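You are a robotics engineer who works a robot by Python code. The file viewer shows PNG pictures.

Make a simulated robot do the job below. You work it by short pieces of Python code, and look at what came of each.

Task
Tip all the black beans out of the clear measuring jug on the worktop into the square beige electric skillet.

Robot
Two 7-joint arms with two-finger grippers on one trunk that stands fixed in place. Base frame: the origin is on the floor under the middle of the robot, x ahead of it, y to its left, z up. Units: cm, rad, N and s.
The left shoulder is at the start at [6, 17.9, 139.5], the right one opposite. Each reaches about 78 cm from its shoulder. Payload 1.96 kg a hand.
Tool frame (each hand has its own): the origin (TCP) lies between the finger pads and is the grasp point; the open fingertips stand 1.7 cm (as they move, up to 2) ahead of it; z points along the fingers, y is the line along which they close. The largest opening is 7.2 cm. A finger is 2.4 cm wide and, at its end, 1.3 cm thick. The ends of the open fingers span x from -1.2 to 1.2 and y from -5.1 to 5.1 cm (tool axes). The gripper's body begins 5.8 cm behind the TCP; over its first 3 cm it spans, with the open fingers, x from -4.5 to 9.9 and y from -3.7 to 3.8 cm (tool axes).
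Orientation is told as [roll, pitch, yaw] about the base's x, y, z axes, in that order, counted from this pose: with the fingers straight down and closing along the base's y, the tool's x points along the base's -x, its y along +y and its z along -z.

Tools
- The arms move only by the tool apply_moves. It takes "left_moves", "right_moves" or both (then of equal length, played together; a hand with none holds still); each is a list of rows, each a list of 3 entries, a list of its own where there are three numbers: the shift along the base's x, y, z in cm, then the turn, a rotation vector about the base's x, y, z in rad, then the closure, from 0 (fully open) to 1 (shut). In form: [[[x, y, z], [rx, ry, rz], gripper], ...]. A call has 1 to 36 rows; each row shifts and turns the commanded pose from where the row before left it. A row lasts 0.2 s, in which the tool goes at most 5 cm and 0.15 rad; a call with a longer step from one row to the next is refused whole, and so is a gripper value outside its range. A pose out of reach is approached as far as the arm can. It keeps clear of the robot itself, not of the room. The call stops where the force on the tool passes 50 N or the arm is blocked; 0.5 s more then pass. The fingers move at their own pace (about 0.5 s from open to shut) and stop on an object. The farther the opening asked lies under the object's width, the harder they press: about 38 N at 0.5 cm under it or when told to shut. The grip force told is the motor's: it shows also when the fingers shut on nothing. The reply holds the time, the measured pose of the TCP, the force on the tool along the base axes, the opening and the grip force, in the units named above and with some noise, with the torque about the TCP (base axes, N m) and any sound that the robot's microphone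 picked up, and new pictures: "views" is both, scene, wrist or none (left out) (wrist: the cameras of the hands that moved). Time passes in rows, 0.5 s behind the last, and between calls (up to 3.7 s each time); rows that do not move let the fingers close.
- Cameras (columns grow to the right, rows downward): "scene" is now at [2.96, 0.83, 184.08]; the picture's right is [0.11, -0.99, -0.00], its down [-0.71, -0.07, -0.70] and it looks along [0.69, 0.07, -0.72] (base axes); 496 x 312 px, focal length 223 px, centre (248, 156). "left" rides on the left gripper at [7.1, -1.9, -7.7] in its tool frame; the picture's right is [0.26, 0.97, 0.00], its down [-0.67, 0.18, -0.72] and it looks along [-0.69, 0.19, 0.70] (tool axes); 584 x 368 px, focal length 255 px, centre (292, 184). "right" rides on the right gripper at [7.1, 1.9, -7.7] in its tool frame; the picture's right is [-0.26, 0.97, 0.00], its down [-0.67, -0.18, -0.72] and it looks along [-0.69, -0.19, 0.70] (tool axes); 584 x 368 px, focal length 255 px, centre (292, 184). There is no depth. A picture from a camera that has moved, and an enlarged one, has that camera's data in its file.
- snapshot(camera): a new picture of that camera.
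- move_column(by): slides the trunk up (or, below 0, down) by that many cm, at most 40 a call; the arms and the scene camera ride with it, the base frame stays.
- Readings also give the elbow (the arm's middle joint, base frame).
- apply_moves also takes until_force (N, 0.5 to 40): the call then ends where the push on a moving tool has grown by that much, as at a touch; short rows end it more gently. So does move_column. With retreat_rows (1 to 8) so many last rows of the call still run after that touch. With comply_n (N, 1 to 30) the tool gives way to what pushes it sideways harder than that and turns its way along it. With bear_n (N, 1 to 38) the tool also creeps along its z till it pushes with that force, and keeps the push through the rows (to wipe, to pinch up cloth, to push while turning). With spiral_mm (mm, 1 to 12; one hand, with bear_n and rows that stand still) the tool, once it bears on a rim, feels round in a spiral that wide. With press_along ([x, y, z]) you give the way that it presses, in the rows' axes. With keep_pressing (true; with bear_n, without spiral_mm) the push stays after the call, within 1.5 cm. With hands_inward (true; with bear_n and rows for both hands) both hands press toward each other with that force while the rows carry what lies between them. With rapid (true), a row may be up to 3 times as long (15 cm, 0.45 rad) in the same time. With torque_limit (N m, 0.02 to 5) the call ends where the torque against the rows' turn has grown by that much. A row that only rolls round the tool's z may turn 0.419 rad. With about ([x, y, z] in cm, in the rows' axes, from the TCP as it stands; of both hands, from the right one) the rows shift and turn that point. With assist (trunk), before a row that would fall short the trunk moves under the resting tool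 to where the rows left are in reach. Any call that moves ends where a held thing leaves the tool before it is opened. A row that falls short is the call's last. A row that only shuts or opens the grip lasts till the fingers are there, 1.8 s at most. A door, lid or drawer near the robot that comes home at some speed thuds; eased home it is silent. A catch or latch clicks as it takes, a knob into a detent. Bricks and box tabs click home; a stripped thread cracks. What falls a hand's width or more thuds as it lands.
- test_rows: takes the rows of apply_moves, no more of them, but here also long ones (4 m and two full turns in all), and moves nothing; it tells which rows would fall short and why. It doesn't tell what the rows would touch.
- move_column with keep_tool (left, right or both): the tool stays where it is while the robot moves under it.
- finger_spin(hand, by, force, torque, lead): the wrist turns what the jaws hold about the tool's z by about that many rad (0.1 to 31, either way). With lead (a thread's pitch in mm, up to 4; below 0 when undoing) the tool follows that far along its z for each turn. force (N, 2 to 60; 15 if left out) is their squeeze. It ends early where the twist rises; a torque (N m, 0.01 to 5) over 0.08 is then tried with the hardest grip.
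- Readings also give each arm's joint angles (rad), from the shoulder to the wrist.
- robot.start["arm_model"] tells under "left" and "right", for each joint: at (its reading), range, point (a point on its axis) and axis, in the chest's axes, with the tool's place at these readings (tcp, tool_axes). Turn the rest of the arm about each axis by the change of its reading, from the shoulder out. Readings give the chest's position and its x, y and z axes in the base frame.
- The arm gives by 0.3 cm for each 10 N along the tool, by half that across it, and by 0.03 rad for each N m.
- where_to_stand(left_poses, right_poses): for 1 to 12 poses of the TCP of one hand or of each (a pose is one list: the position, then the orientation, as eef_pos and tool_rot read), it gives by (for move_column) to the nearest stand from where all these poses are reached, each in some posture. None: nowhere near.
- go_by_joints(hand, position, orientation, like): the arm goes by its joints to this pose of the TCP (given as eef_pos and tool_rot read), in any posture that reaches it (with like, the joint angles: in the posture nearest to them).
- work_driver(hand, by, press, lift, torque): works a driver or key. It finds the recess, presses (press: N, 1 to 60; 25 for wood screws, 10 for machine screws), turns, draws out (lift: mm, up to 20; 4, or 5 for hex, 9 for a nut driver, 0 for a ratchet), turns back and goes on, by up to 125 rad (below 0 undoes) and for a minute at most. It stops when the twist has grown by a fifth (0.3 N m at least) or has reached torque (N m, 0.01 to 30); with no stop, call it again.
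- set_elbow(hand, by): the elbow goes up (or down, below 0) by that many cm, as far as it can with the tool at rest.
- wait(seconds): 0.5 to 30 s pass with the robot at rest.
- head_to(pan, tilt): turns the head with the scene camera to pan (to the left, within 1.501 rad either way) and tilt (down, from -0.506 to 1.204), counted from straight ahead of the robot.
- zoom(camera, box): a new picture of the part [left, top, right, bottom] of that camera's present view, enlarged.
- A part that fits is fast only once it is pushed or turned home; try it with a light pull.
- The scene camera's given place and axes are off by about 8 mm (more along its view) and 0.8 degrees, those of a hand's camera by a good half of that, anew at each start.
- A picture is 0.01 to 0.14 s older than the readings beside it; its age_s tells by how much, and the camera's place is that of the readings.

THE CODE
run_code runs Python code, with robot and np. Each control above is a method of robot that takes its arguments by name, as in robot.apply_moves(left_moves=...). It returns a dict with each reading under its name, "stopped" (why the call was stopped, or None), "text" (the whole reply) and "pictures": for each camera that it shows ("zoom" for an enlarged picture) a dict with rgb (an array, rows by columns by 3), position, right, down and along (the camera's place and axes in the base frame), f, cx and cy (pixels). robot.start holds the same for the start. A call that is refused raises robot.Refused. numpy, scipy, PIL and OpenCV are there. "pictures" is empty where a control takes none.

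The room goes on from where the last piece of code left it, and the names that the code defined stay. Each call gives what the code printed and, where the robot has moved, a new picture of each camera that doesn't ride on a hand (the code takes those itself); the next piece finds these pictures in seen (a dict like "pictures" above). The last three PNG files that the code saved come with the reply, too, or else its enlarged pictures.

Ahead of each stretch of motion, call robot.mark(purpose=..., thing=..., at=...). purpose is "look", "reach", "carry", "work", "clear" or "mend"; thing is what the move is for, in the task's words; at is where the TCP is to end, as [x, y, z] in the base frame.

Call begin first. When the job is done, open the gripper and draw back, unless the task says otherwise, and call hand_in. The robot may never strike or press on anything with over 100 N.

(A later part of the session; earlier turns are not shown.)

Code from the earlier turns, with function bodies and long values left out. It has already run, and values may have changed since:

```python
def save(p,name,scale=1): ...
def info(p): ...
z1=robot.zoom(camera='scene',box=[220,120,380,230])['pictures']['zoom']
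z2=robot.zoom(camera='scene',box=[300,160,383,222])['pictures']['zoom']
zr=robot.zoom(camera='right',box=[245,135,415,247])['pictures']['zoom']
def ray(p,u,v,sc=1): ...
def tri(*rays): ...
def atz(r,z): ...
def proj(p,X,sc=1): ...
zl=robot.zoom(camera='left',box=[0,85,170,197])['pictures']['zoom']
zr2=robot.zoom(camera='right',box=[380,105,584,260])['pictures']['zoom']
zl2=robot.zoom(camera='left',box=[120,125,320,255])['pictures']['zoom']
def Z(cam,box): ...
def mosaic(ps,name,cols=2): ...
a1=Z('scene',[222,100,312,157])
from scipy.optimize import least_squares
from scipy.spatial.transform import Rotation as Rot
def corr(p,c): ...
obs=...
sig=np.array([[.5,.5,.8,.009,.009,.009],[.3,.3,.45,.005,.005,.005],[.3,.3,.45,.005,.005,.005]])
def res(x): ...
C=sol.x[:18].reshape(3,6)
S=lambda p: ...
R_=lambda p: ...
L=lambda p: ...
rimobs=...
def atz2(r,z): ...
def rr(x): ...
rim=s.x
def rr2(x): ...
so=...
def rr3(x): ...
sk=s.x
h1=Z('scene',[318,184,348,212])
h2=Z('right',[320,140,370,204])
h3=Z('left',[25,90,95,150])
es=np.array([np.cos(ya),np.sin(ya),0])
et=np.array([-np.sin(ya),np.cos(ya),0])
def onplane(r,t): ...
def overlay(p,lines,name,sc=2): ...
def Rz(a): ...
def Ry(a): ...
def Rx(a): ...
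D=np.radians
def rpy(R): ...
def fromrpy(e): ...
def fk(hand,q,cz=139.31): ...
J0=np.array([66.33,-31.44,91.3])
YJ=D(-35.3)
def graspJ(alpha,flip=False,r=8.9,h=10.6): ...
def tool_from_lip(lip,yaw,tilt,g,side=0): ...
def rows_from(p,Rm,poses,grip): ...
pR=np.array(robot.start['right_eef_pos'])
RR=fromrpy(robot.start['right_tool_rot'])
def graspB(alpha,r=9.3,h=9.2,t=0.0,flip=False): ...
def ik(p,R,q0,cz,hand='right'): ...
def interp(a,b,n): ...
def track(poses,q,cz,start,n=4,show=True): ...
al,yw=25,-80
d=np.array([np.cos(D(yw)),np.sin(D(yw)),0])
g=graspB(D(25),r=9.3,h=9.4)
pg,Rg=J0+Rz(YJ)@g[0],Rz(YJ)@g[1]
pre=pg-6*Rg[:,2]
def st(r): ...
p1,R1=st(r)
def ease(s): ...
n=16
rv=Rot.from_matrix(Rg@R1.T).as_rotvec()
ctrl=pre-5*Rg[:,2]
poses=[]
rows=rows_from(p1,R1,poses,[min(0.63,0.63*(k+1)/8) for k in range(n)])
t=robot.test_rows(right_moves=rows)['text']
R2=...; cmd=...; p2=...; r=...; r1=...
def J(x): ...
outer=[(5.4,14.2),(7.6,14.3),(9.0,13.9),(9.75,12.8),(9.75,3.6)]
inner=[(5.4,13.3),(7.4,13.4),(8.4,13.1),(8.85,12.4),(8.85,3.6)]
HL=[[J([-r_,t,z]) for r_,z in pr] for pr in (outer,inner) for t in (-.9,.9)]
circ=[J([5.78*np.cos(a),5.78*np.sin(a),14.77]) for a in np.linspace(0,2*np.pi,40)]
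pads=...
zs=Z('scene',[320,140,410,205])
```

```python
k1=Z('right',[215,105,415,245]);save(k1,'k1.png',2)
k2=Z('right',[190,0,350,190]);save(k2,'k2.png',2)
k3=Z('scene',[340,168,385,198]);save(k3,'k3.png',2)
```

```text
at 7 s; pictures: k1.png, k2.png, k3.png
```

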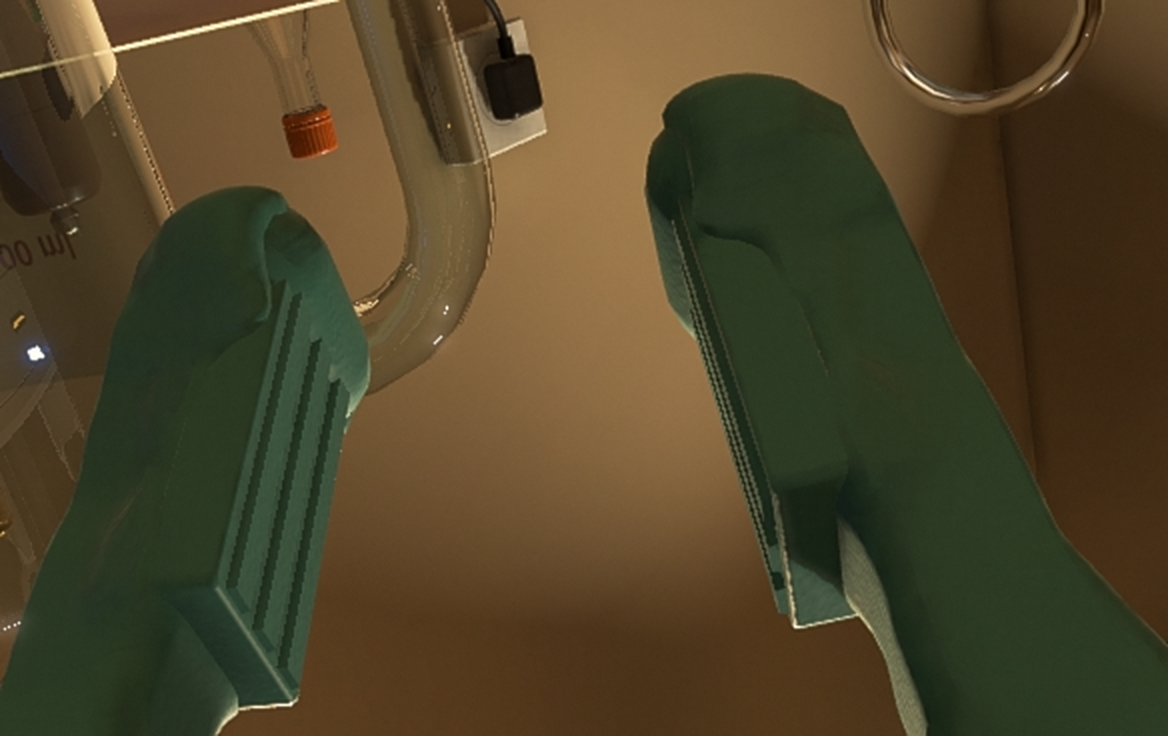

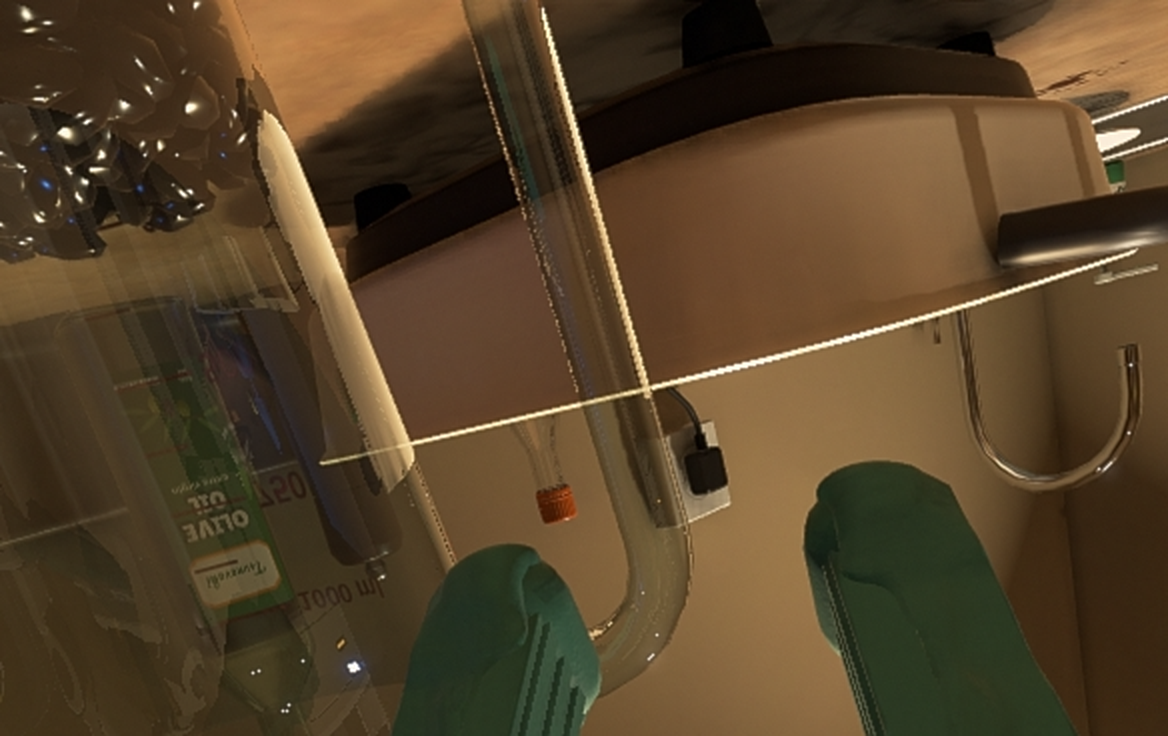

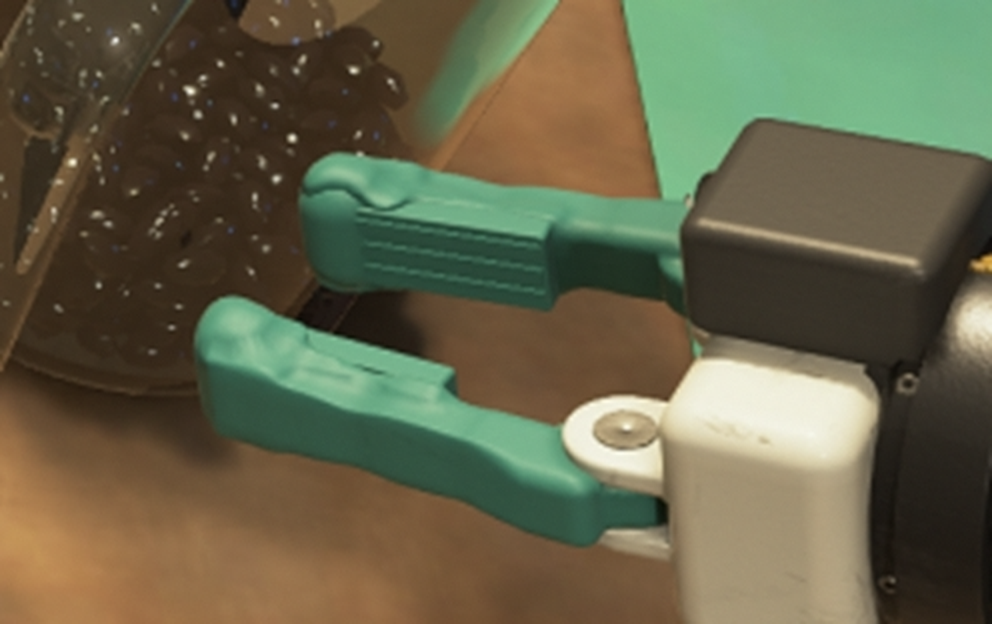

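```python
def intool(p,P,R):
    q=dict(p);q['position']=R.T@(np.array(p['position'])-P)
    for k in('right','down','along'):q[k]=R.T@np.array(p[k])
    return q
k1t=intool(k1,p2,R2);r1t=intool(r1,p2,R2);k2t=intool(k2,p2,R2);print(np.round(k1t['position'],2))
def f(x):
    c=x[:6];w,yb,zb,yt,zt,px,py,pz=x[6:]
    P=corr(k1t,c);Q=corr(r1t,c)
    o=[proj(P,[w,-yb,zb],2)[0]-[218,583],proj(P,[-w,-yb,zb],2)[0]-[297,703],proj(P,[w,yb,zb],2)[0]-[775,492],proj(P,[-w,yb,zb],2)[0]-[793,627],
       proj(P,[w,-yt,zt],2)[0]-[283,283],proj(P,[w,yt,zt],2)[0]-[680,205],proj(Q,[px,-py,pz],2)[0]-[411,608],proj(Q,[px,py,pz],2)[0]-[803,567]]
    return np.r_[np.ravel(o)/3,c/sig[1]]
s=least_squares(f,np.r_[np.zeros(6),1,1.9,-2,1.4,1,1.5,2.5,-5]);print(np.round(s.x,3),s.cost);cR=s.x[:6]
for cc in (cR,C[1],np.zeros(6)):
    P=corr(k2,cc);out=[]
    for u,v in [(478,50),(552,40),(578,400),(648,385),(622,540),(690,530),(410,460),(300,160)]:
        o,d=ray(P,u,v,2);o=Rz(YJ).T@(o-J0);d=Rz(YJ).T@d;X=o-d*o[1]/d[1];out.append(np.round(X[[0,2]],2).tolist())
    print(out)
# rim from this camera alone, radius known
for cc in (cR,C[1]):
    P=corr(r1,cc)
    pts=[(205,435),(275,404),(300,393),(227,511),(165,505),(300,495),(380,463),(163,470)]
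    s=least_squares(lambda x:[np.linalg.norm(atz2(ray(P,u,v,2),x[2])[:2]-x[:2])-5.78 for u,v in pts],rim[:3]);print(np.round(s.x,2),np.round(s.fun,2),np.round(Rz(YJ).T@(s.x-J0),2))
```

```text
[ 7.18  1.77 -7.7 ]
[-1.760e-01  6.000e-03  1.400e-02 -2.000e-03  4.000e-03 -1.000e-03
  7.460e-01  1.815e+00 -2.326e+00  1.609e+00  6.370e-01  8.440e-01
  2.538e+00 -5.208e+00] 3.7855583017187557
[[-7.8, 4.16], [-8.82, 4.32], [-7.89, 8.89], [-8.99, 8.93], [-7.99, 11.12], [-9.09, 11.2], [-5.0, 9.13], [-4.83, 4.75]]
[[-7.85, 3.71], [-8.91, 3.88], [-7.93, 8.56], [-9.06, 8.61], [-8.03, 10.83], [-9.16, 10.92], [-4.98, 8.79], [-4.82, 4.3]]
[[-7.94, 4.15], [-8.97, 4.32], [-8.02, 8.88], [-9.12, 8.93], [-8.12, 11.11], [-9.22, 11.2], [-5.13, 9.12], [-4.97, 4.73]]
[ 66.67 -32.14 105.22] [ 0.55 -0.23 -0.24 -0.12 -0.32  0.08  0.1   0.09] [ 0.68 -0.38 13.92]
[ 66.02 -32.39 104.75] [ 0.56 -0.23 -0.24 -0.11 -0.32  0.08  0.09  0.08] [ 0.3  -0.95 13.45]
at 7 s; pictures: none, as the robot has not moved
```

```python
obs2={k:list(v) for k,v in obs.items()}
obs2['ocap'].append((1,k1,157,77))
obs2['oil']=[(0,a1,435,19),(1,r1,201,208.5)]
obs2['mill']=[(0,a1,317,107),(1,k1,33,110)]
obs2['slotnear'].append((0,zs,586/2,158/2));obs2['slotleft'].append((0,zs,547/2,133/2))
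names2=list(obs2);X0=np.array([tri(*[ray(p,u,v) for c,p,u,v in obs2[n]])[0] for n in names2])
k3t=intool(k3,p2,R2)
rimo=[(0,z2,rimobs[0][1]),(1,zr,rimobs[1][1]),(2,zl,rimobs[2][1]),(0,zs,[(242,100),(270,170),(350,225),(440,240),(530,218),(290,42)]),(1,r1,[(227,511),(300,495),(380,463)])]
sil=[(1,r1,[(40,272),(100,385),(150,478),(352,5),(400,125),(468,280)]),(1,zr,[(357,290),(341,480),(735,440)]),(2,zl,[(100,240),(250,147),(600,405),(500,545)]),(0,zs,[(180,295),(220,170),(480,290)])]
hsil=[(1,k2,[(478,50),(552,40),(578,400),(648,385)]),(1,h2,[(2*250,200),(2*265,320),(2*320,230),(2*340,360)]),(2,h3,[(800,330),(640,216)]),(0,h1,[(2*147,2*232),(2*197,2*262)])]
def res(x):
    Cc=x[:18].reshape(3,6);F=x[18:26];jx,jy,zt,rt,rb,hx,hy,ha,hb,hl=x[26:36];dp=x[36:42];X=x[42:].reshape(-1,3);r=list((Cc/sig).ravel())+list(dp/np.array([.1,.1,.1,.003,.003,.003]))
    cache={}
    def cc(c,p):
        if id(p) not in cache: cache[id(p)]=corr(p,Cc[c]+(dp if any(p is q for q in(r1,k1,k2)) else 0))
        return cache[id(p)]
    for n,Xi in zip(names2,X):
        for c,p,u,v in obs2[n]: r+=list((proj(cc(c,p),Xi)[0]-[u,v])/p['f']/(0.0015 if n not in('knob','oil') else .004))
    w,yb,zb,yt,zt_,px,py,pz=F
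    P=corr(k1t,Cc[1]);Q=corr(r1t,Cc[1]);K=corr(k3t,Cc[0])
    o=[proj(P,[w,-yb,zb],2)[0]-[218,583],proj(P,[-w,-yb,zb],2)[0]-[297,703],proj(P,[w,yb,zb],2)[0]-[775,492],proj(P,[-w,yb,zb],2)[0]-[793,627],
       proj(P,[w,-yt,zt_],2)[0]-[283,283],proj(P,[w,yt,zt_],2)[0]-[680,205],proj(Q,[px,-py,pz],2)[0]-[411,608],proj(Q,[px,py,pz],2)[0]-[803,567],
       proj(K,[-px,py,pz],2)[0]-[624,428],proj(K,[-w,-yb,zb],2)[0]-[547,238],proj(K,[w,-yb,zb],2)[0]-[551,309],proj(K,[-w,yb,zb],2)[0]-[453,368]]
    r+=list(np.ravel(o)/6)
    for c,p,uv in rimo:
        for u,v in uv:
            o_,d_=ray(cc(c,p),u,v,2);r.append((np.linalg.norm(atz2((o_,d_),zt)[:2]-[jx,jy])-rt)/0.15)
    for c,p,uv in sil:
        for u,v in uv:
            o_,d_=ray(cc(c,p),u,v,2);k=(np.array([jx,jy])-o_[:2])@d_[:2]/(d_[:2]@d_[:2]);Y=o_+k*d_
            r.append((np.linalg.norm(Y[:2]-[jx,jy])-(rt-0.05+(rb-rt)*(zt-Y[2])/14.5))/0.08)
    for c,p,uv in hsil:
        for u,v in uv:
            o_,d_=ray(cc(c,p),u,v,2);k=(np.array([hx,hy])-o_[:2])@d_[:2]/(d_[:2]@d_[:2]);Y=o_+k*d_
            n_=np.array([-d_[1],d_[0]]);n_/=np.linalg.norm(n_)
            h=np.array([hx,hy])-es[:2]*hl*(Y[2]-100)
            r.append((abs((o_[:2]-h)@n_)-np.hypot(ha*(n_@es[:2]),hb*(n_@et[:2])))/0.06)
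    return np.array(r)
x0=np.r_[C.ravel(),.75,1.8,-2.3,1.6,.64,.85,2.54,-5.2,66.5,-31.7,105.7,5.78,4.85,59.3,-26.5,.55,1.05,0.02,np.zeros(6),X0.ravel()]
so2=least_squares(res,x0,x_scale='jac');x=so2.x
np.set_printoptions(suppress=True)
C2=x[:18].reshape(3,6);print(so2.cost,np.round(C2,4),np.round(x[18:26],2),np.round(x[26:36],3),np.round(x[36:42],3),sep='\n')
for n,X in zip(names2,x[42:].reshape(-1,3)):print(n,np.round(X,2))
print('yaw',np.degrees(np.arctan2(x[27]-x[32],x[26]-x[31])),'r',np.hypot(x[27]-x[32],x[26]-x[31]),'handle in old J',Rz(YJ).T@(np.r_[x[31:33],100]-J0))
```

```text
23.1584284144524
[[-0.4078 -0.2722  0.1482  0.003  -0.012   0.0006]
 [-0.1539 -0.0138  0.134  -0.0035  0.0022  0.002 ]
 [-0.0674  0.3628  0.8531 -0.0064  0.0012 -0.0028]]
[ 0.74  1.8  -2.31  1.59  0.62  0.9   2.49 -5.17]
[ 67.537 -31.628 105.568   5.883   5.003  59.728 -26.085   0.511   1.103
   0.03 ]
[ 0.091 -0.033 -0.007  0.001 -0.     0.001]
ycap [106.79  19.81 101.02]
ocap [107.09  11.75 109.44]
dh1 [ 52.85 -38.59  83.1 ]
dh2 [ 52.56 -45.68  83.62]
dh1post [ 56.72 -38.66  68.19]
dr2R [52.97  7.3  65.39]
dr2L [52.3  26.77 66.89]
dr1L [52.64 27.08 80.11]
dr1R [53.05  7.29 79.65]
slotnear [ 81.94 -48.29  91.21]
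slotleft [ 83.55 -47.02  91.12]
knob [105.69 -44.39  97.69]
oil [106.23 -14.31 120.31]
mill [107.64  -4.04 108.16]
yaw -35.367875580043446 r 9.57648168090604 handle in old J [-8.4830343   0.55551094  8.7       ]
at 7 s; pictures: none, as the robot has not moved
```

```python
C=C2
J0=np.array([67.54,-31.63,90.8]);YJ=D(-35.4);LIP=np.array([7.95,0,14.2])
g=graspB(D(22),r=9.58,h=9.3);Rg=Rz(YJ)@g[1];pg=J0+Rz(YJ)@g[0]-0.4*Rg[:,2];g=(Rz(YJ).T@(pg-J0),g[1]);print(pg)
n=7;p1,R1=cmd;rv=Rot.from_matrix(Rg@R1.T).as_rotvec();ctrl=pg-5*Rg[:,2];poses=[]
for k in range(1,n+1):
    s=ease(k/n);poses.append(((1-s)**2*p1+2*s*(1-s)*ctrl+s*s*pg,Rot.from_rotvec(rv*s).as_matrix()@R1))
rows=rows_from(p1,R1,poses,0.63)
t=robot.test_rows(right_moves=rows)['text'];print(t)
if 'every row' in t:
    robot.mark(purpose='reach',thing='clear measuring jug',at=pg.tolist())
    r=robot.apply_moves(right_moves=rows,views='wrist');p3,R3=st(r);cmd=poses[-1]
    r2=r['pictures']['right'];save(r2,'r1.png',2)
    save(Z('scene',[320,140,400,200]),'k3.png',2)
```

```text
[ 59.51623566 -26.3827957  100.24984264]
every row is in reach
{'stopped': None, 'clock': 8.9, 'right_eef_pos': [59.19, -26.53, 100.19], 'right_tool_rot': [0.003, -1.187, 0.95], 'right_wrist_force': [0.4, 0.4, 0.1], 'right_ft_torque': [-0.02, 0.0, 0.01], 'right_width': 2.64, 'right_grip_force': 0.0, 'right_joint angles': [0.979, 1.346, 0.777, 1.304, 0.6, 0.82, -2.124], 'right_elbow': [22.8, -38.6, 125.03], "right joints allow a turn about the tool's z of": [5.236, -1.745], 'chest position': [0.26, -0.21, 121.39]}
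at 9 s; pictures: scene, r1.png, k3.png
```

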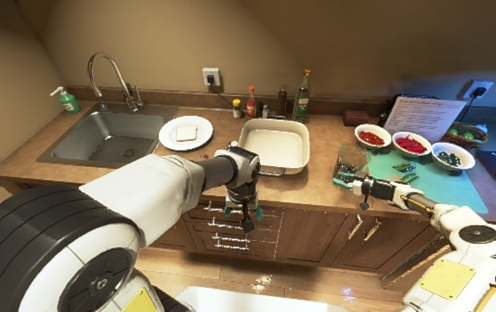

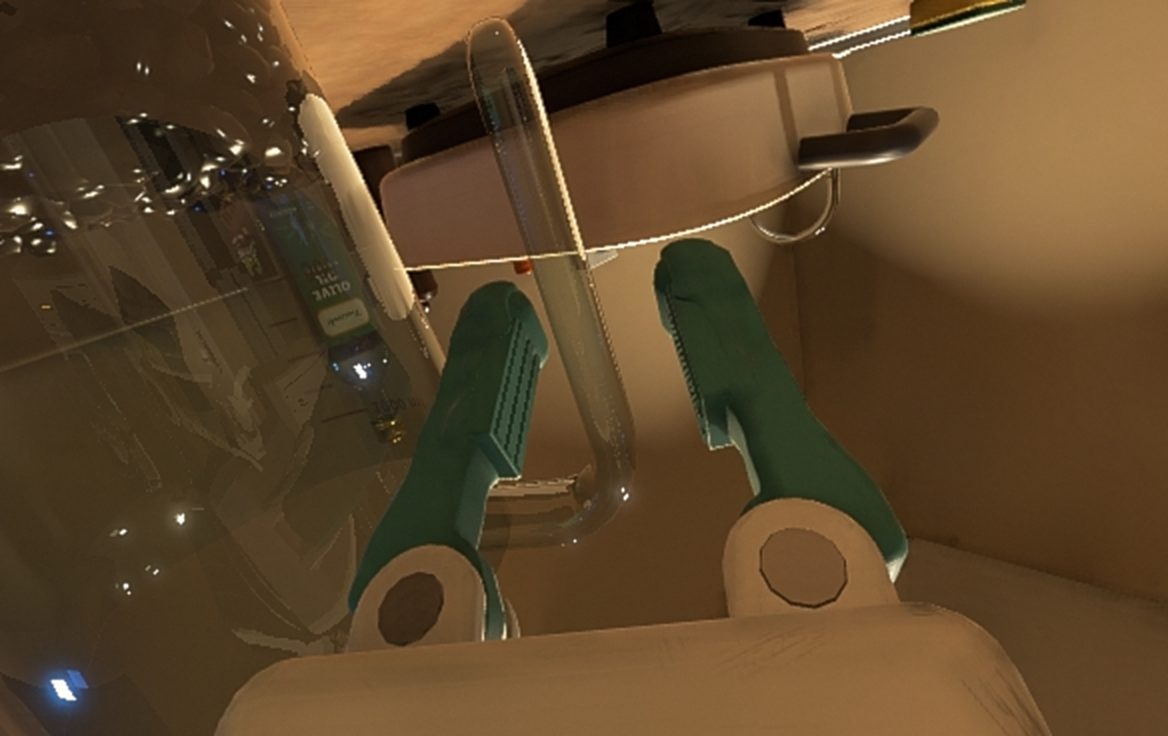

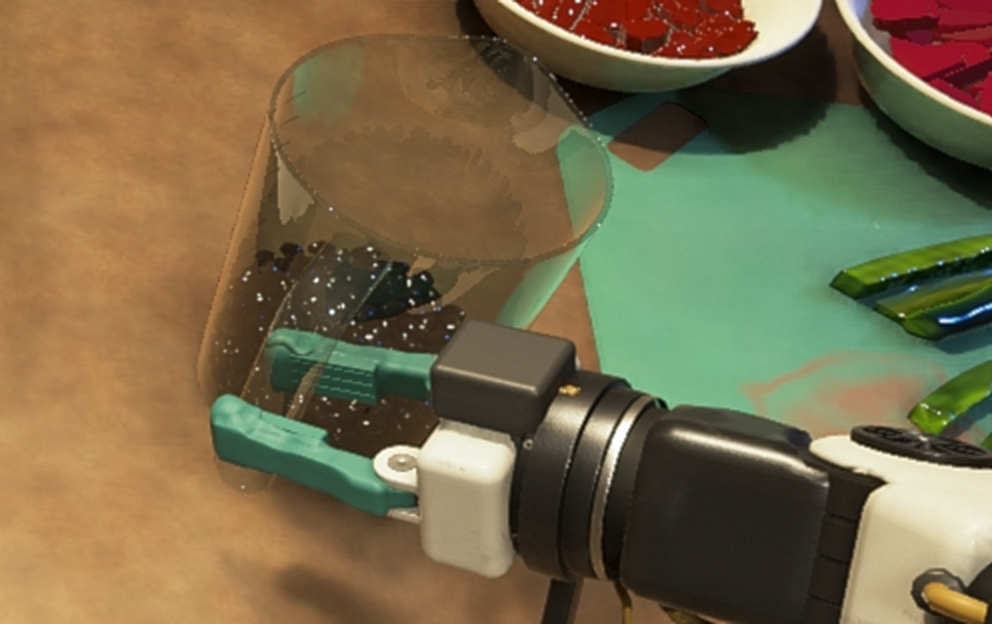

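```python
es=Rz(YJ)[:,0];et=Rz(YJ)[:,1]
dv=0.5*et+0.2*es
robot.mark(purpose='reach',thing='clear measuring jug',at=(pg+dv).tolist())
r=robot.apply_moves(right_moves=[[dv.tolist(),[0,0,0],0.68],[[0,0,0],[0,0,0],0.8],[[0,0,0],[0,0,0],1.0]],views='wrist');p4,R4=st(r);cmd=(cmd[0]+dv,cmd[1]);cmd_grasp=cmd
r3=r['pictures']['right'];save(r3,'r1.png',2)
save(Z('scene',[320,140,400,200]),'k3.png',2)
```

```text
{'stopped': None, 'clock': 10.1, 'right_eef_pos': [59.68, -26.23, 100.13], 'right_tool_rot': [0.007, -1.191, 0.947], 'right_wrist_force': [-0.4, -0.6, 0.9], 'right_mean force': [-0.12, -0.2, 0.49], 'right_ft_torque': [-0.02, 0.02, -0.04], 'right_width': 0.87, 'right_grip_force': 37.8, 'right_joint angles': [0.963, 1.354, 0.778, 1.283, 0.602, 0.822, -2.115], 'right_elbow': [23.44, -38.62, 124.89], "right joints allow a turn about the tool's z of": [5.236, -1.745], 'chest position': [0.24, -0.22, 121.39]}
at 10 s; pictures: scene, r1.png, k3.png
```

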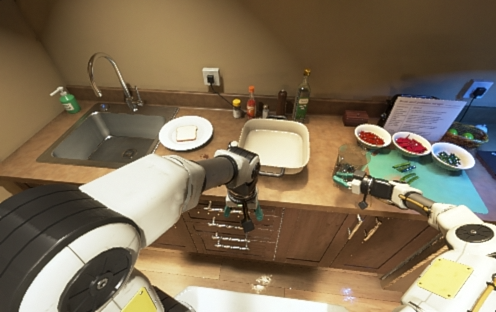

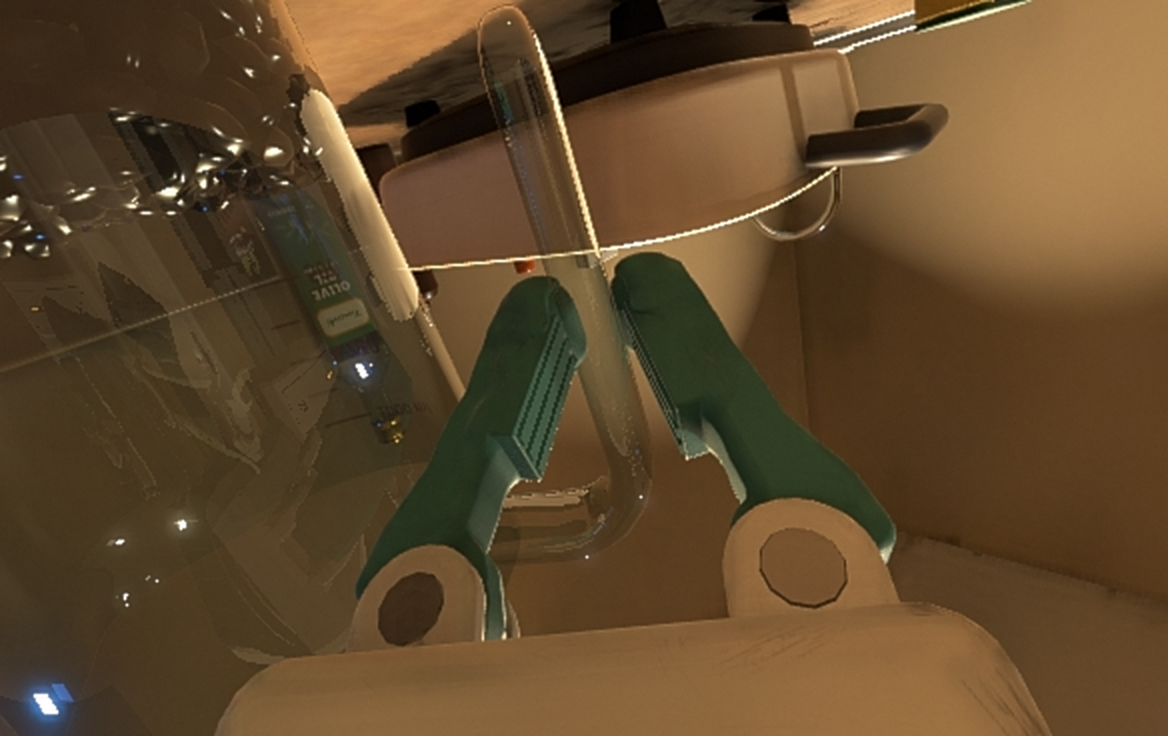

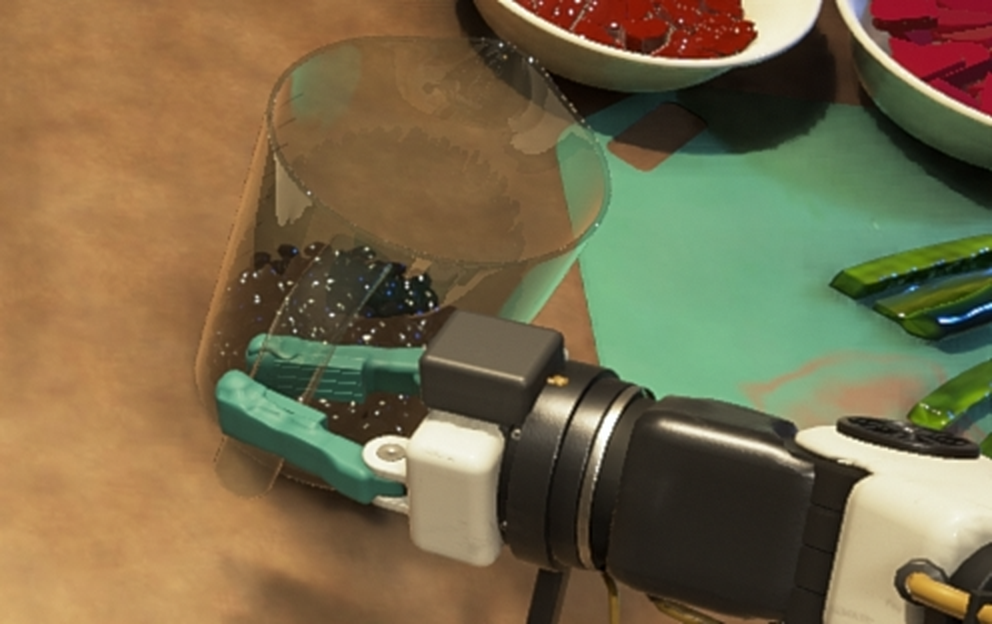

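```python
g=(Rz(YJ).T@(p4-J0),Rz(YJ).T@R4)
robot.mark(purpose='carry',thing='clear measuring jug',at=(cmd[0]+[0,0,4]).tolist())
r=robot.apply_moves(right_moves=[[[0,0,z],[0,0,0],1.0] for z in (0.4,0.8,1.0,1.0,0.8)],views='wrist');p5,R5=st(r);cmd=(cmd[0]+[0,0,4],cmd[1])
r4=r['pictures']['right'];save(r4,'r1.png',2)
save(Z('scene',[320,135,400,195]),'k3.png',2)
l1=robot.snapshot(camera='left')['pictures']['left'];save(l1,'l1.png',2)
```

```text
{'stopped': None, 'clock': 11.7, 'right_eef_pos': [59.83, -26.05, 104.11], 'right_tool_rot': [0.023, -1.189, 0.93], 'right_wrist_force': [-0.1, -0.7, -4.4], 'right_ft_torque': [0.21, 0.3, 0.02], 'right_width': 0.87, 'right_grip_force': 37.8, 'right_joint angles': [0.986, 1.25, 0.803, 1.346, 0.611, 0.826, -2.049], 'right_elbow': [22.49, -38.27, 127.82], "right joints allow a turn about the tool's z of": [5.236, -1.745], 'chest position': [0.24, -0.11, 121.32]}
at 12 s; pictures: scene, r1.png, k3.png, l1.png
```

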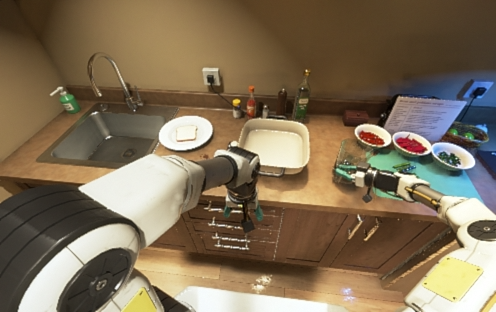

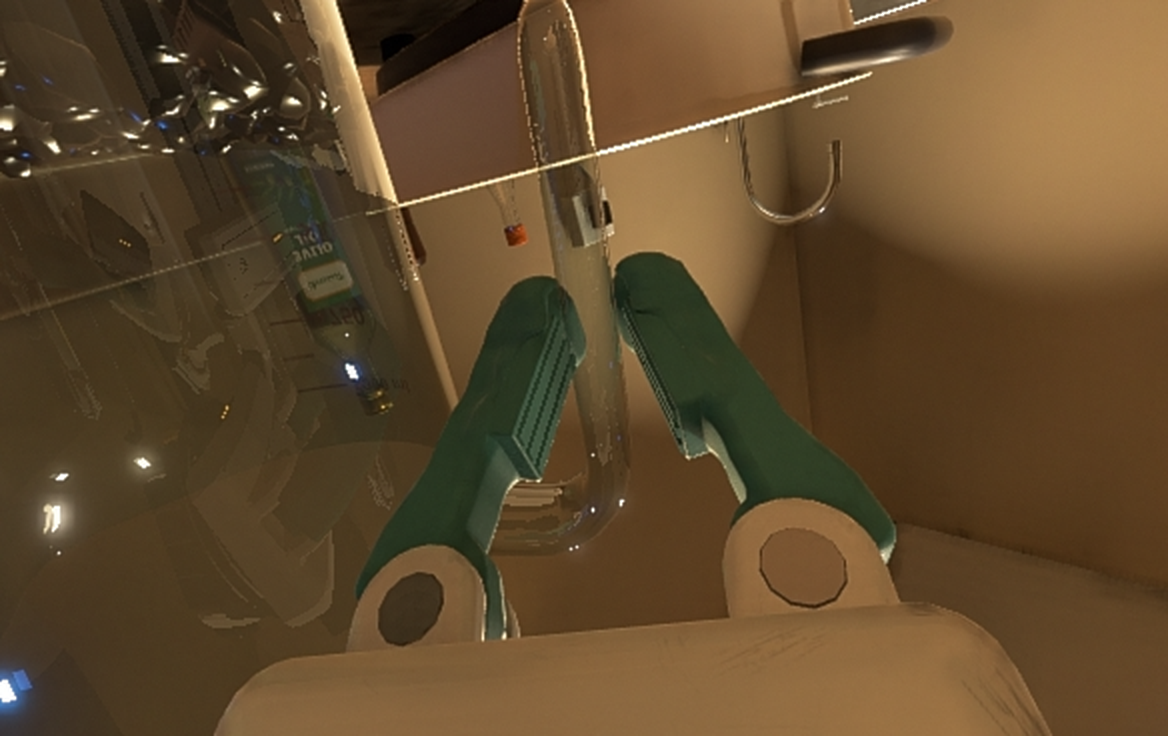

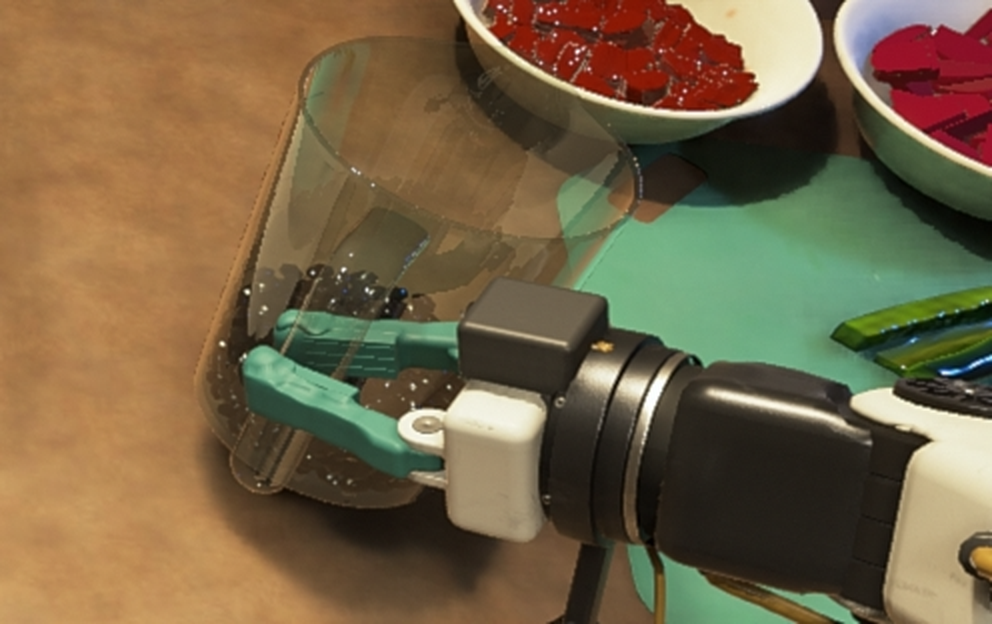

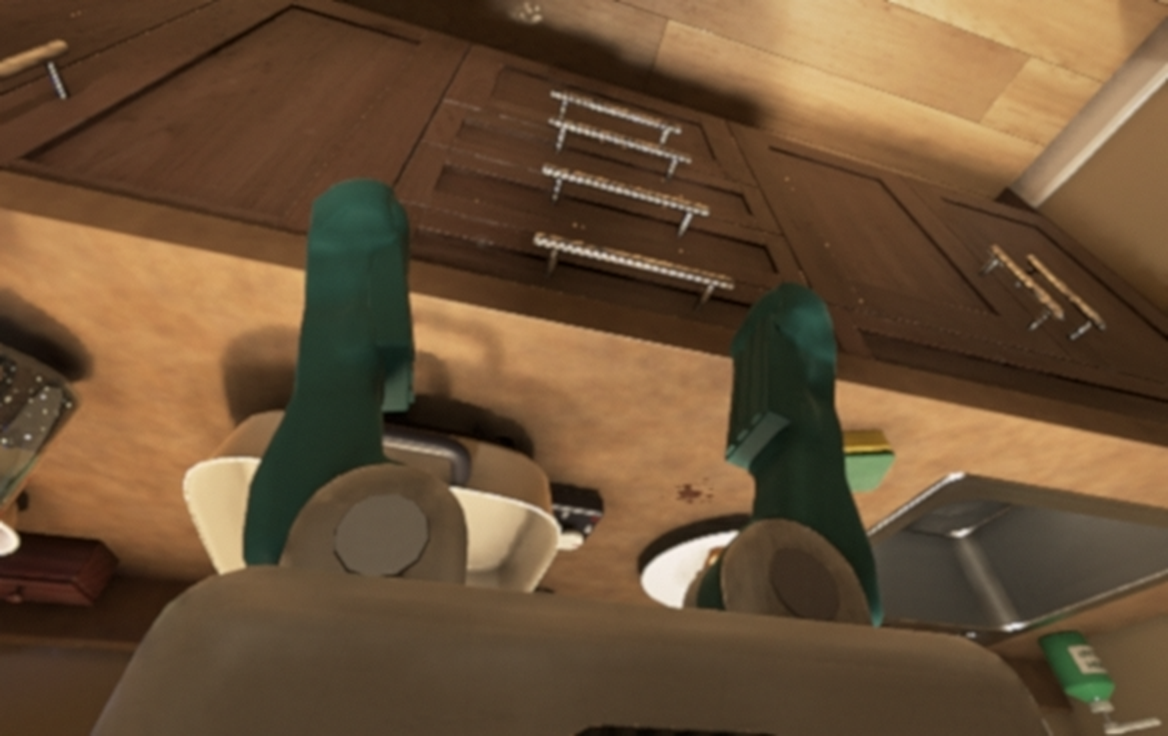

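```python
r5=robot.snapshot(camera='right');print(r5['text'][:200]);r5=r5['pictures']['right']
print(np.abs(r5['rgb'].astype(float)-r4['rgb']).mean())
k4=Z('scene',[320,135,400,195])
RT,RB,HJ=5.88,5.0,14.77
def juglines(P,R):
    a=np.linspace(0,2*np.pi,49)
    top=[[RT*np.cos(t),RT*np.sin(t),HJ] for t in a];bot=[[RB*np.cos(t),RB*np.sin(t),0.3] for t in a]
    sp=[[RT*np.cos(.7),RT*np.sin(.7),HJ],LIP,[RT*np.cos(.7),-RT*np.sin(.7),HJ]]
    hd=[[-5.7,0,13.7],[-8.4,0,13.7],[-9.4,0,13.1],[-9.7,0,12],[-9.42,0,3.8]]
    return [[P+R@np.array(x) for x in l] for l in(top,bot,sp,hd)]
def fitjug(P,R,rims,sils,hs=[],pts=[]):
    G=np.array([-9.58,0,9.3]);Gw=P+R@G
    def pose(x):
        R2_=R@Rot.from_rotvec(x[3:]).as_matrix();return Gw+R@x[:3]-R2_@G,R2_
    def f(x):
        P2,R2_=pose(x);o=list(x[:3]/0.25)+list(x[3:]/0.5)
        def lr(p,u,v):
            o_,d_=ray(p,u,v,2);return R2_.T@(o_-P2),R2_.T@d_
        for p,uv in rims:
            for u,v in uv:
                o_,d_=lr(p,u,v);o.append((np.linalg.norm(atz2((o_,d_),HJ)[:2])-RT)/.15)
        for p,uv in sils:
            for u,v in uv:
                o_,d_=lr(p,u,v);k=-o_[:2]@d_[:2]/(d_[:2]@d_[:2]);Y=o_+k*d_
                o.append((np.linalg.norm(Y[:2])-(RT-.05+(RB-RT)*(HJ-Y[2])/14.5))/.1)
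        for p,u,v,X in pts:
            o_,d_=lr(p,u,v);o+=list(np.cross(np.array(X)-o_,d_)/.15)
        return o
    s=least_squares(f,np.zeros(6));print('shift',np.round(s.x[:3],2),'turn deg',np.round(np.degrees(s.x[3:]),1),round(s.cost,1));return pose(s.x)
def jug_from_tool(p,R,g):
    RJ=R@g[1].T;return p-RJ@g[0],RJ
Pj,Rj=fitjug(*jug_from_tool(p5,R5,g),[(S(k4),[(298,95),(320,52),(370,37),(352,171),(450,226),(540,238),(620,220),(641,180)])],[(S(k4),[(200,360),(250,225),(560,305),(610,238)]),(R_(r5),[(335,10),(395,200),(455,390)])])
overlay(S(k4),juglines(Pj,Rj),'o1.png');overlay(R_(r5),juglines(Pj,Rj)[3:],'o2.png')
s=least_squares(rr3,sk);
so=[(S(z1),so[0][1]),(R_(zr2),so[1][1]),(L(zl2),so[2][1])]
s=least_squares(rr3,sk);sk=s.x;print(np.round(sk,2))
a=np.linspace(0,2*np.pi,80)
def skline(z,shr=0):
    o=[]
    for t in a:
        q=np.array([np.sign(np.cos(t))*(sk[3]-sk[4])+(sk[4]-shr)*np.cos(t),np.sign(np.sin(t))*(sk[6]-sk[4])+(sk[4]-shr)*np.sin(t),0]);o.append(Rz(sk[5])@q+[sk[0],sk[1],z])
    return o
overlay(R_(r5),juglines(Pj,Rj)[3:]+[skline(sk[2])],'o2.png')
```

```text
taken
2.1067599761762956
shift [-0.09  0.    0.03] turn deg [ 0.7  7.2 -0.3] 1.7
[ 77.55  -1.18 100.84  15.07   7.38  -0.05  14.96]
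at 12 s; pictures: o1.png, o2.png
```

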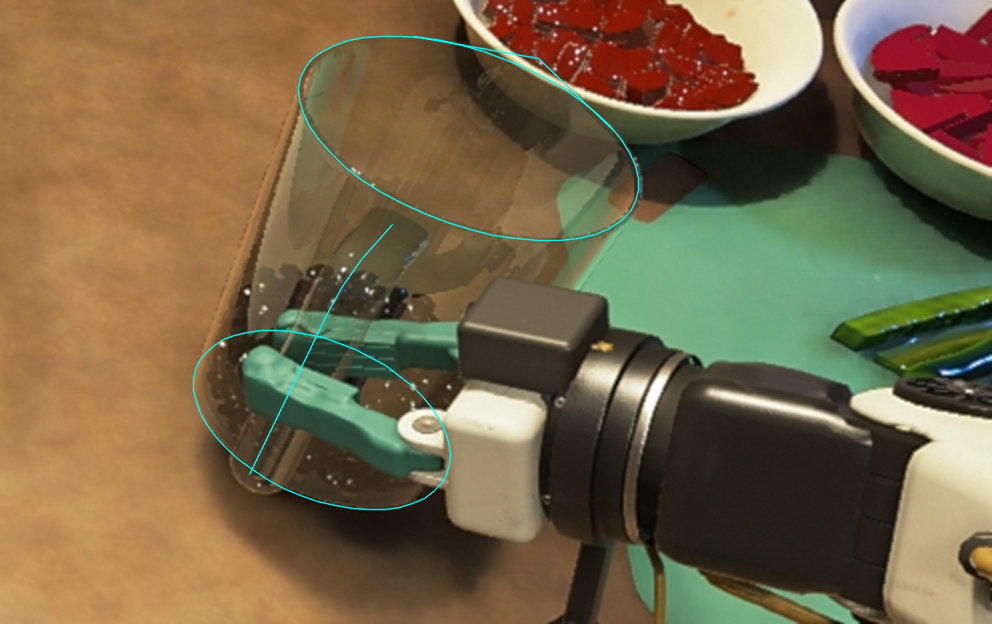

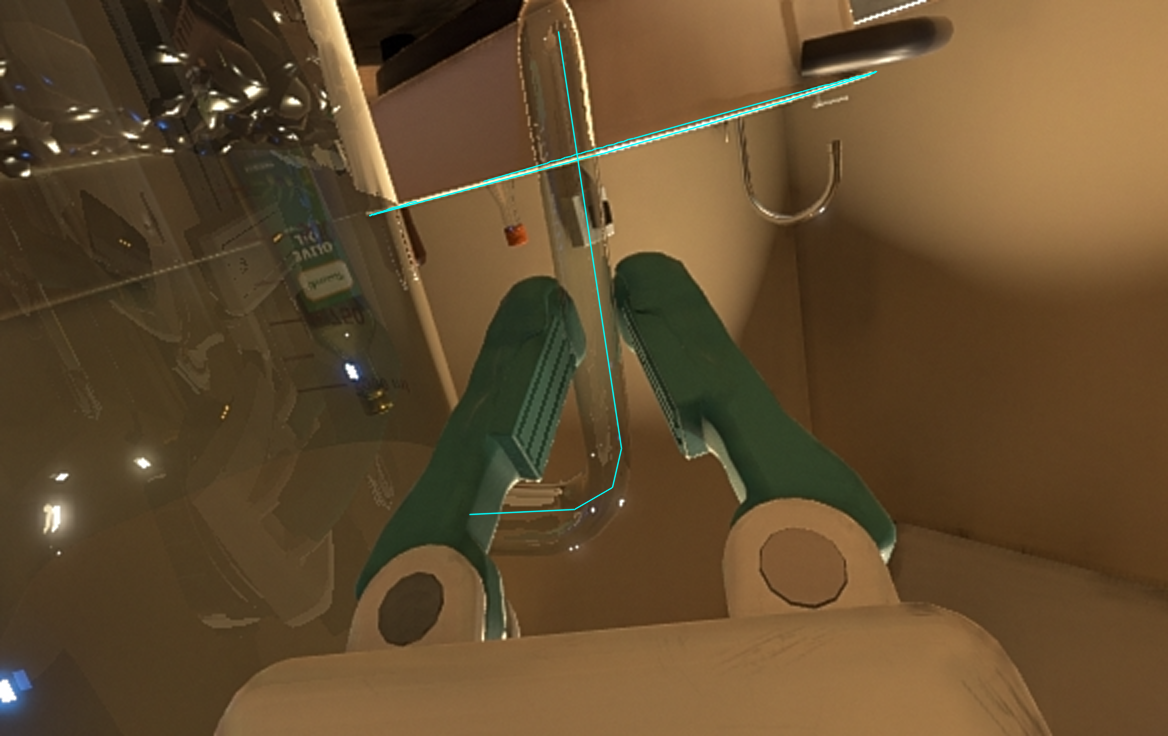

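```python
from scipy.interpolate import PchipInterpolator
gs=(Rj.T@(p5-Pj),Rj.T@R5)
aa=np.linspace(0,2*np.pi,36,endpoint=False)
JP=np.array([[(RB+(RT-RB)*h/HJ)*np.cos(t),(RB+(RT-RB)*h/HJ)*np.sin(t),h] for h in np.linspace(0,HJ,12) for t in aa]+[LIP,[6.8,0,12]])
CAM=np.array([[x_,y_,z_] for x_ in(4,10.6) for y_ in(-3.8,4.5) for z_ in(-5.8,-11.5)])
def skdist(X):
    q=np.abs((X-[sk[0],sk[1],0])@Rz(sk[5]))[:,:2]-(np.array([sk[3],sk[6]])-sk[4])
    sd=np.linalg.norm(np.maximum(q,0),axis=1)+np.minimum(q.max(1),0)-sk[4]
    dh=np.maximum(np.abs(sd+.4)-.5,0)
    return np.hypot(dh,np.maximum(X[:,2]-sk[2],0)).min()
def clear(p,R):
    P,RJ=jug_from_tool(p,R,g);G=np.array([-9.58,0,9.3])
    return round(min(skdist(P+(G+(JP-G)@Ry(D(s_)).T)@RJ.T) for s_ in(-9,0,9)),1),round(skdist(p+CAM@R.T),1)
YP=-78
def pourpose(t):
    z=np.interp(t,[55,70,80,90,100,115,150],[111.5,107.7,105.1,103,102,101.8,102.3])
    y=np.interp(t,[55,80,100,150],[-1.5,1.5,2.8,3.5])
    return tool_from_lip([75.8-0.2*y,y,z],D(YP),D(t),g)
def ori(yaw,t):return Rz(D(yaw))@Ry(D(t))@g[1]
pe=pourpose(55)[0];print(pe)
K=np.array([[*cmd[0],-35.4,0],[60.5,-25.2,112,-37,0],[63,-20,118,-45,3],[68.5,-5,121.5,-65,22],[*pe,YP,55]])
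sp=PchipInterpolator([0,.2,.38,.68,1],K);n=26
def ease2(s):return 0.5*s+0.5*ease(s)
carry=[(v[:3],ori(v[3],v[4])) for v in sp([ease2(k/n) for k in range(1,n+1)])]
print([clear(*P) for P in carry])
print([(t,clear(*pourpose(t))) for t in range(55,146,10)])
rows=rows_from(*cmd,carry,1.0);print(max(np.linalg.norm(x[0]) for x in rows),max(np.linalg.norm(x[1]) for x in rows))
print(robot.test_rows(right_moves=rows_from(*cmd,carry+[pourpose(t) for t in range(65,146,10)],1.0))['text'])
```

```text
[ 73.03728814  12.18044446 123.02957493]
[(np.float64(9.9), np.float64(19.6)), (np.float64(9.9), np.float64(19.7)), (np.float64(9.8), np.float64(19.9)), (np.float64(9.7), np.float64(20.0)), (np.float64(9.5), np.float64(20.3)), (np.float64(9.3), np.float64(20.5)), (np.float64(9.1), np.float64(20.8)), (np.float64(8.7), np.float64(20.1)), (np.float64(8.3), np.float64(19.2)), (np.float64(8.1), np.float64(18.1)), (np.float64(7.8), np.float64(17.1)), (np.float64(7.4), np.float64(16.1)), (np.float64(7.0), np.float64(14.6)), (np.float64(6.3), np.float64(13.3)), (np.float64(5.6), np.float64(12.5)), (np.float64(5.3), np.float64(12.2)), (np.float64(6.2), np.float64(12.3)), (np.float64(7.6), np.float64(12.5)), (np.float64(7.6), np.float64(12.8)), (np.float64(7.6), np.float64(13.1)), (np.float64(7.6), np.float64(13.4)), (np.float64(7.7), np.float64(13.7)), (np.float64(7.1), np.float64(13.9)), (np.float64(5.7), np.float64(14.3)), (np.float64(5.0), np.float64(14.6)), (np.float64(5.0), np.float64(15.0))]
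[(55, (np.float64(5.0), np.float64(15.0))), (65, (np.float64(4.8), np.float64(15.5))), (75, (np.float64(4.2), np.float64(15.8))), (85, (np.float64(3.9), np.float64(15.9))), (95, (np.float64(4.4), np.float64(15.7))), (105, (np.float64(5.6), np.float64(15.4))), (115, (np.float64(7.1), np.float64(15.2))), (125, (np.float64(7.7), np.float64(14.8))), (135, (np.float64(7.9), np.float64(14.0))), (145, (np.float64(8.3), np.float64(12.9)))]
2.7975754475589008 0.08654614764252752
every row is in reach
at 12 s; pictures: scene
```

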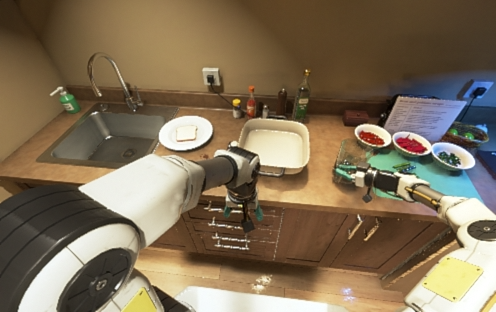

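```python
robot.mark(purpose='carry',thing='clear measuring jug',at=carry[-1][0].tolist())
r=robot.apply_moves(right_moves=rows,views='wrist');p6,R6=st(r);cmd=carry[-1]
print([l for l in r['text'].split('\n') if 'sound' in l or 'heard' in l])
r6=r['pictures']['right'];overlay(R_(r6),juglines(*jug_from_tool(p6,R6,gs))[3:],'o2.png')
k5=Z('scene',[215,85,345,185]);overlay(S(k5),juglines(*jug_from_tool(p6,R6,gs)),'o1.png');save(k5,'k5.png',2)
```

```text
{'stopped': None, 'clock': 17.5, 'right_eef_pos': [72.97, 12.35, 123.19], 'right_tool_rot': [1.322, -0.57, -0.913], 'right_wrist_force': [-0.2, -0.6, -3.9], 'right_ft_torque': [0.02, 0.08, -0.01], 'right_width': 0.87, 'right_grip_force': 37.7, 'right_joint angles': [0.096, 1.299, 1.286, 0.944, 0.89, -0.311, -1.051], 'right_elbow': [32.35, -16.96, 127.82], "right joints allow a turn about the tool's z of": [4.887, -5.236], 'chest position': [0.43, 0.06, 121.53]}
[]
at 18 s; pictures: scene, o2.png, o1.png, k5.png
```

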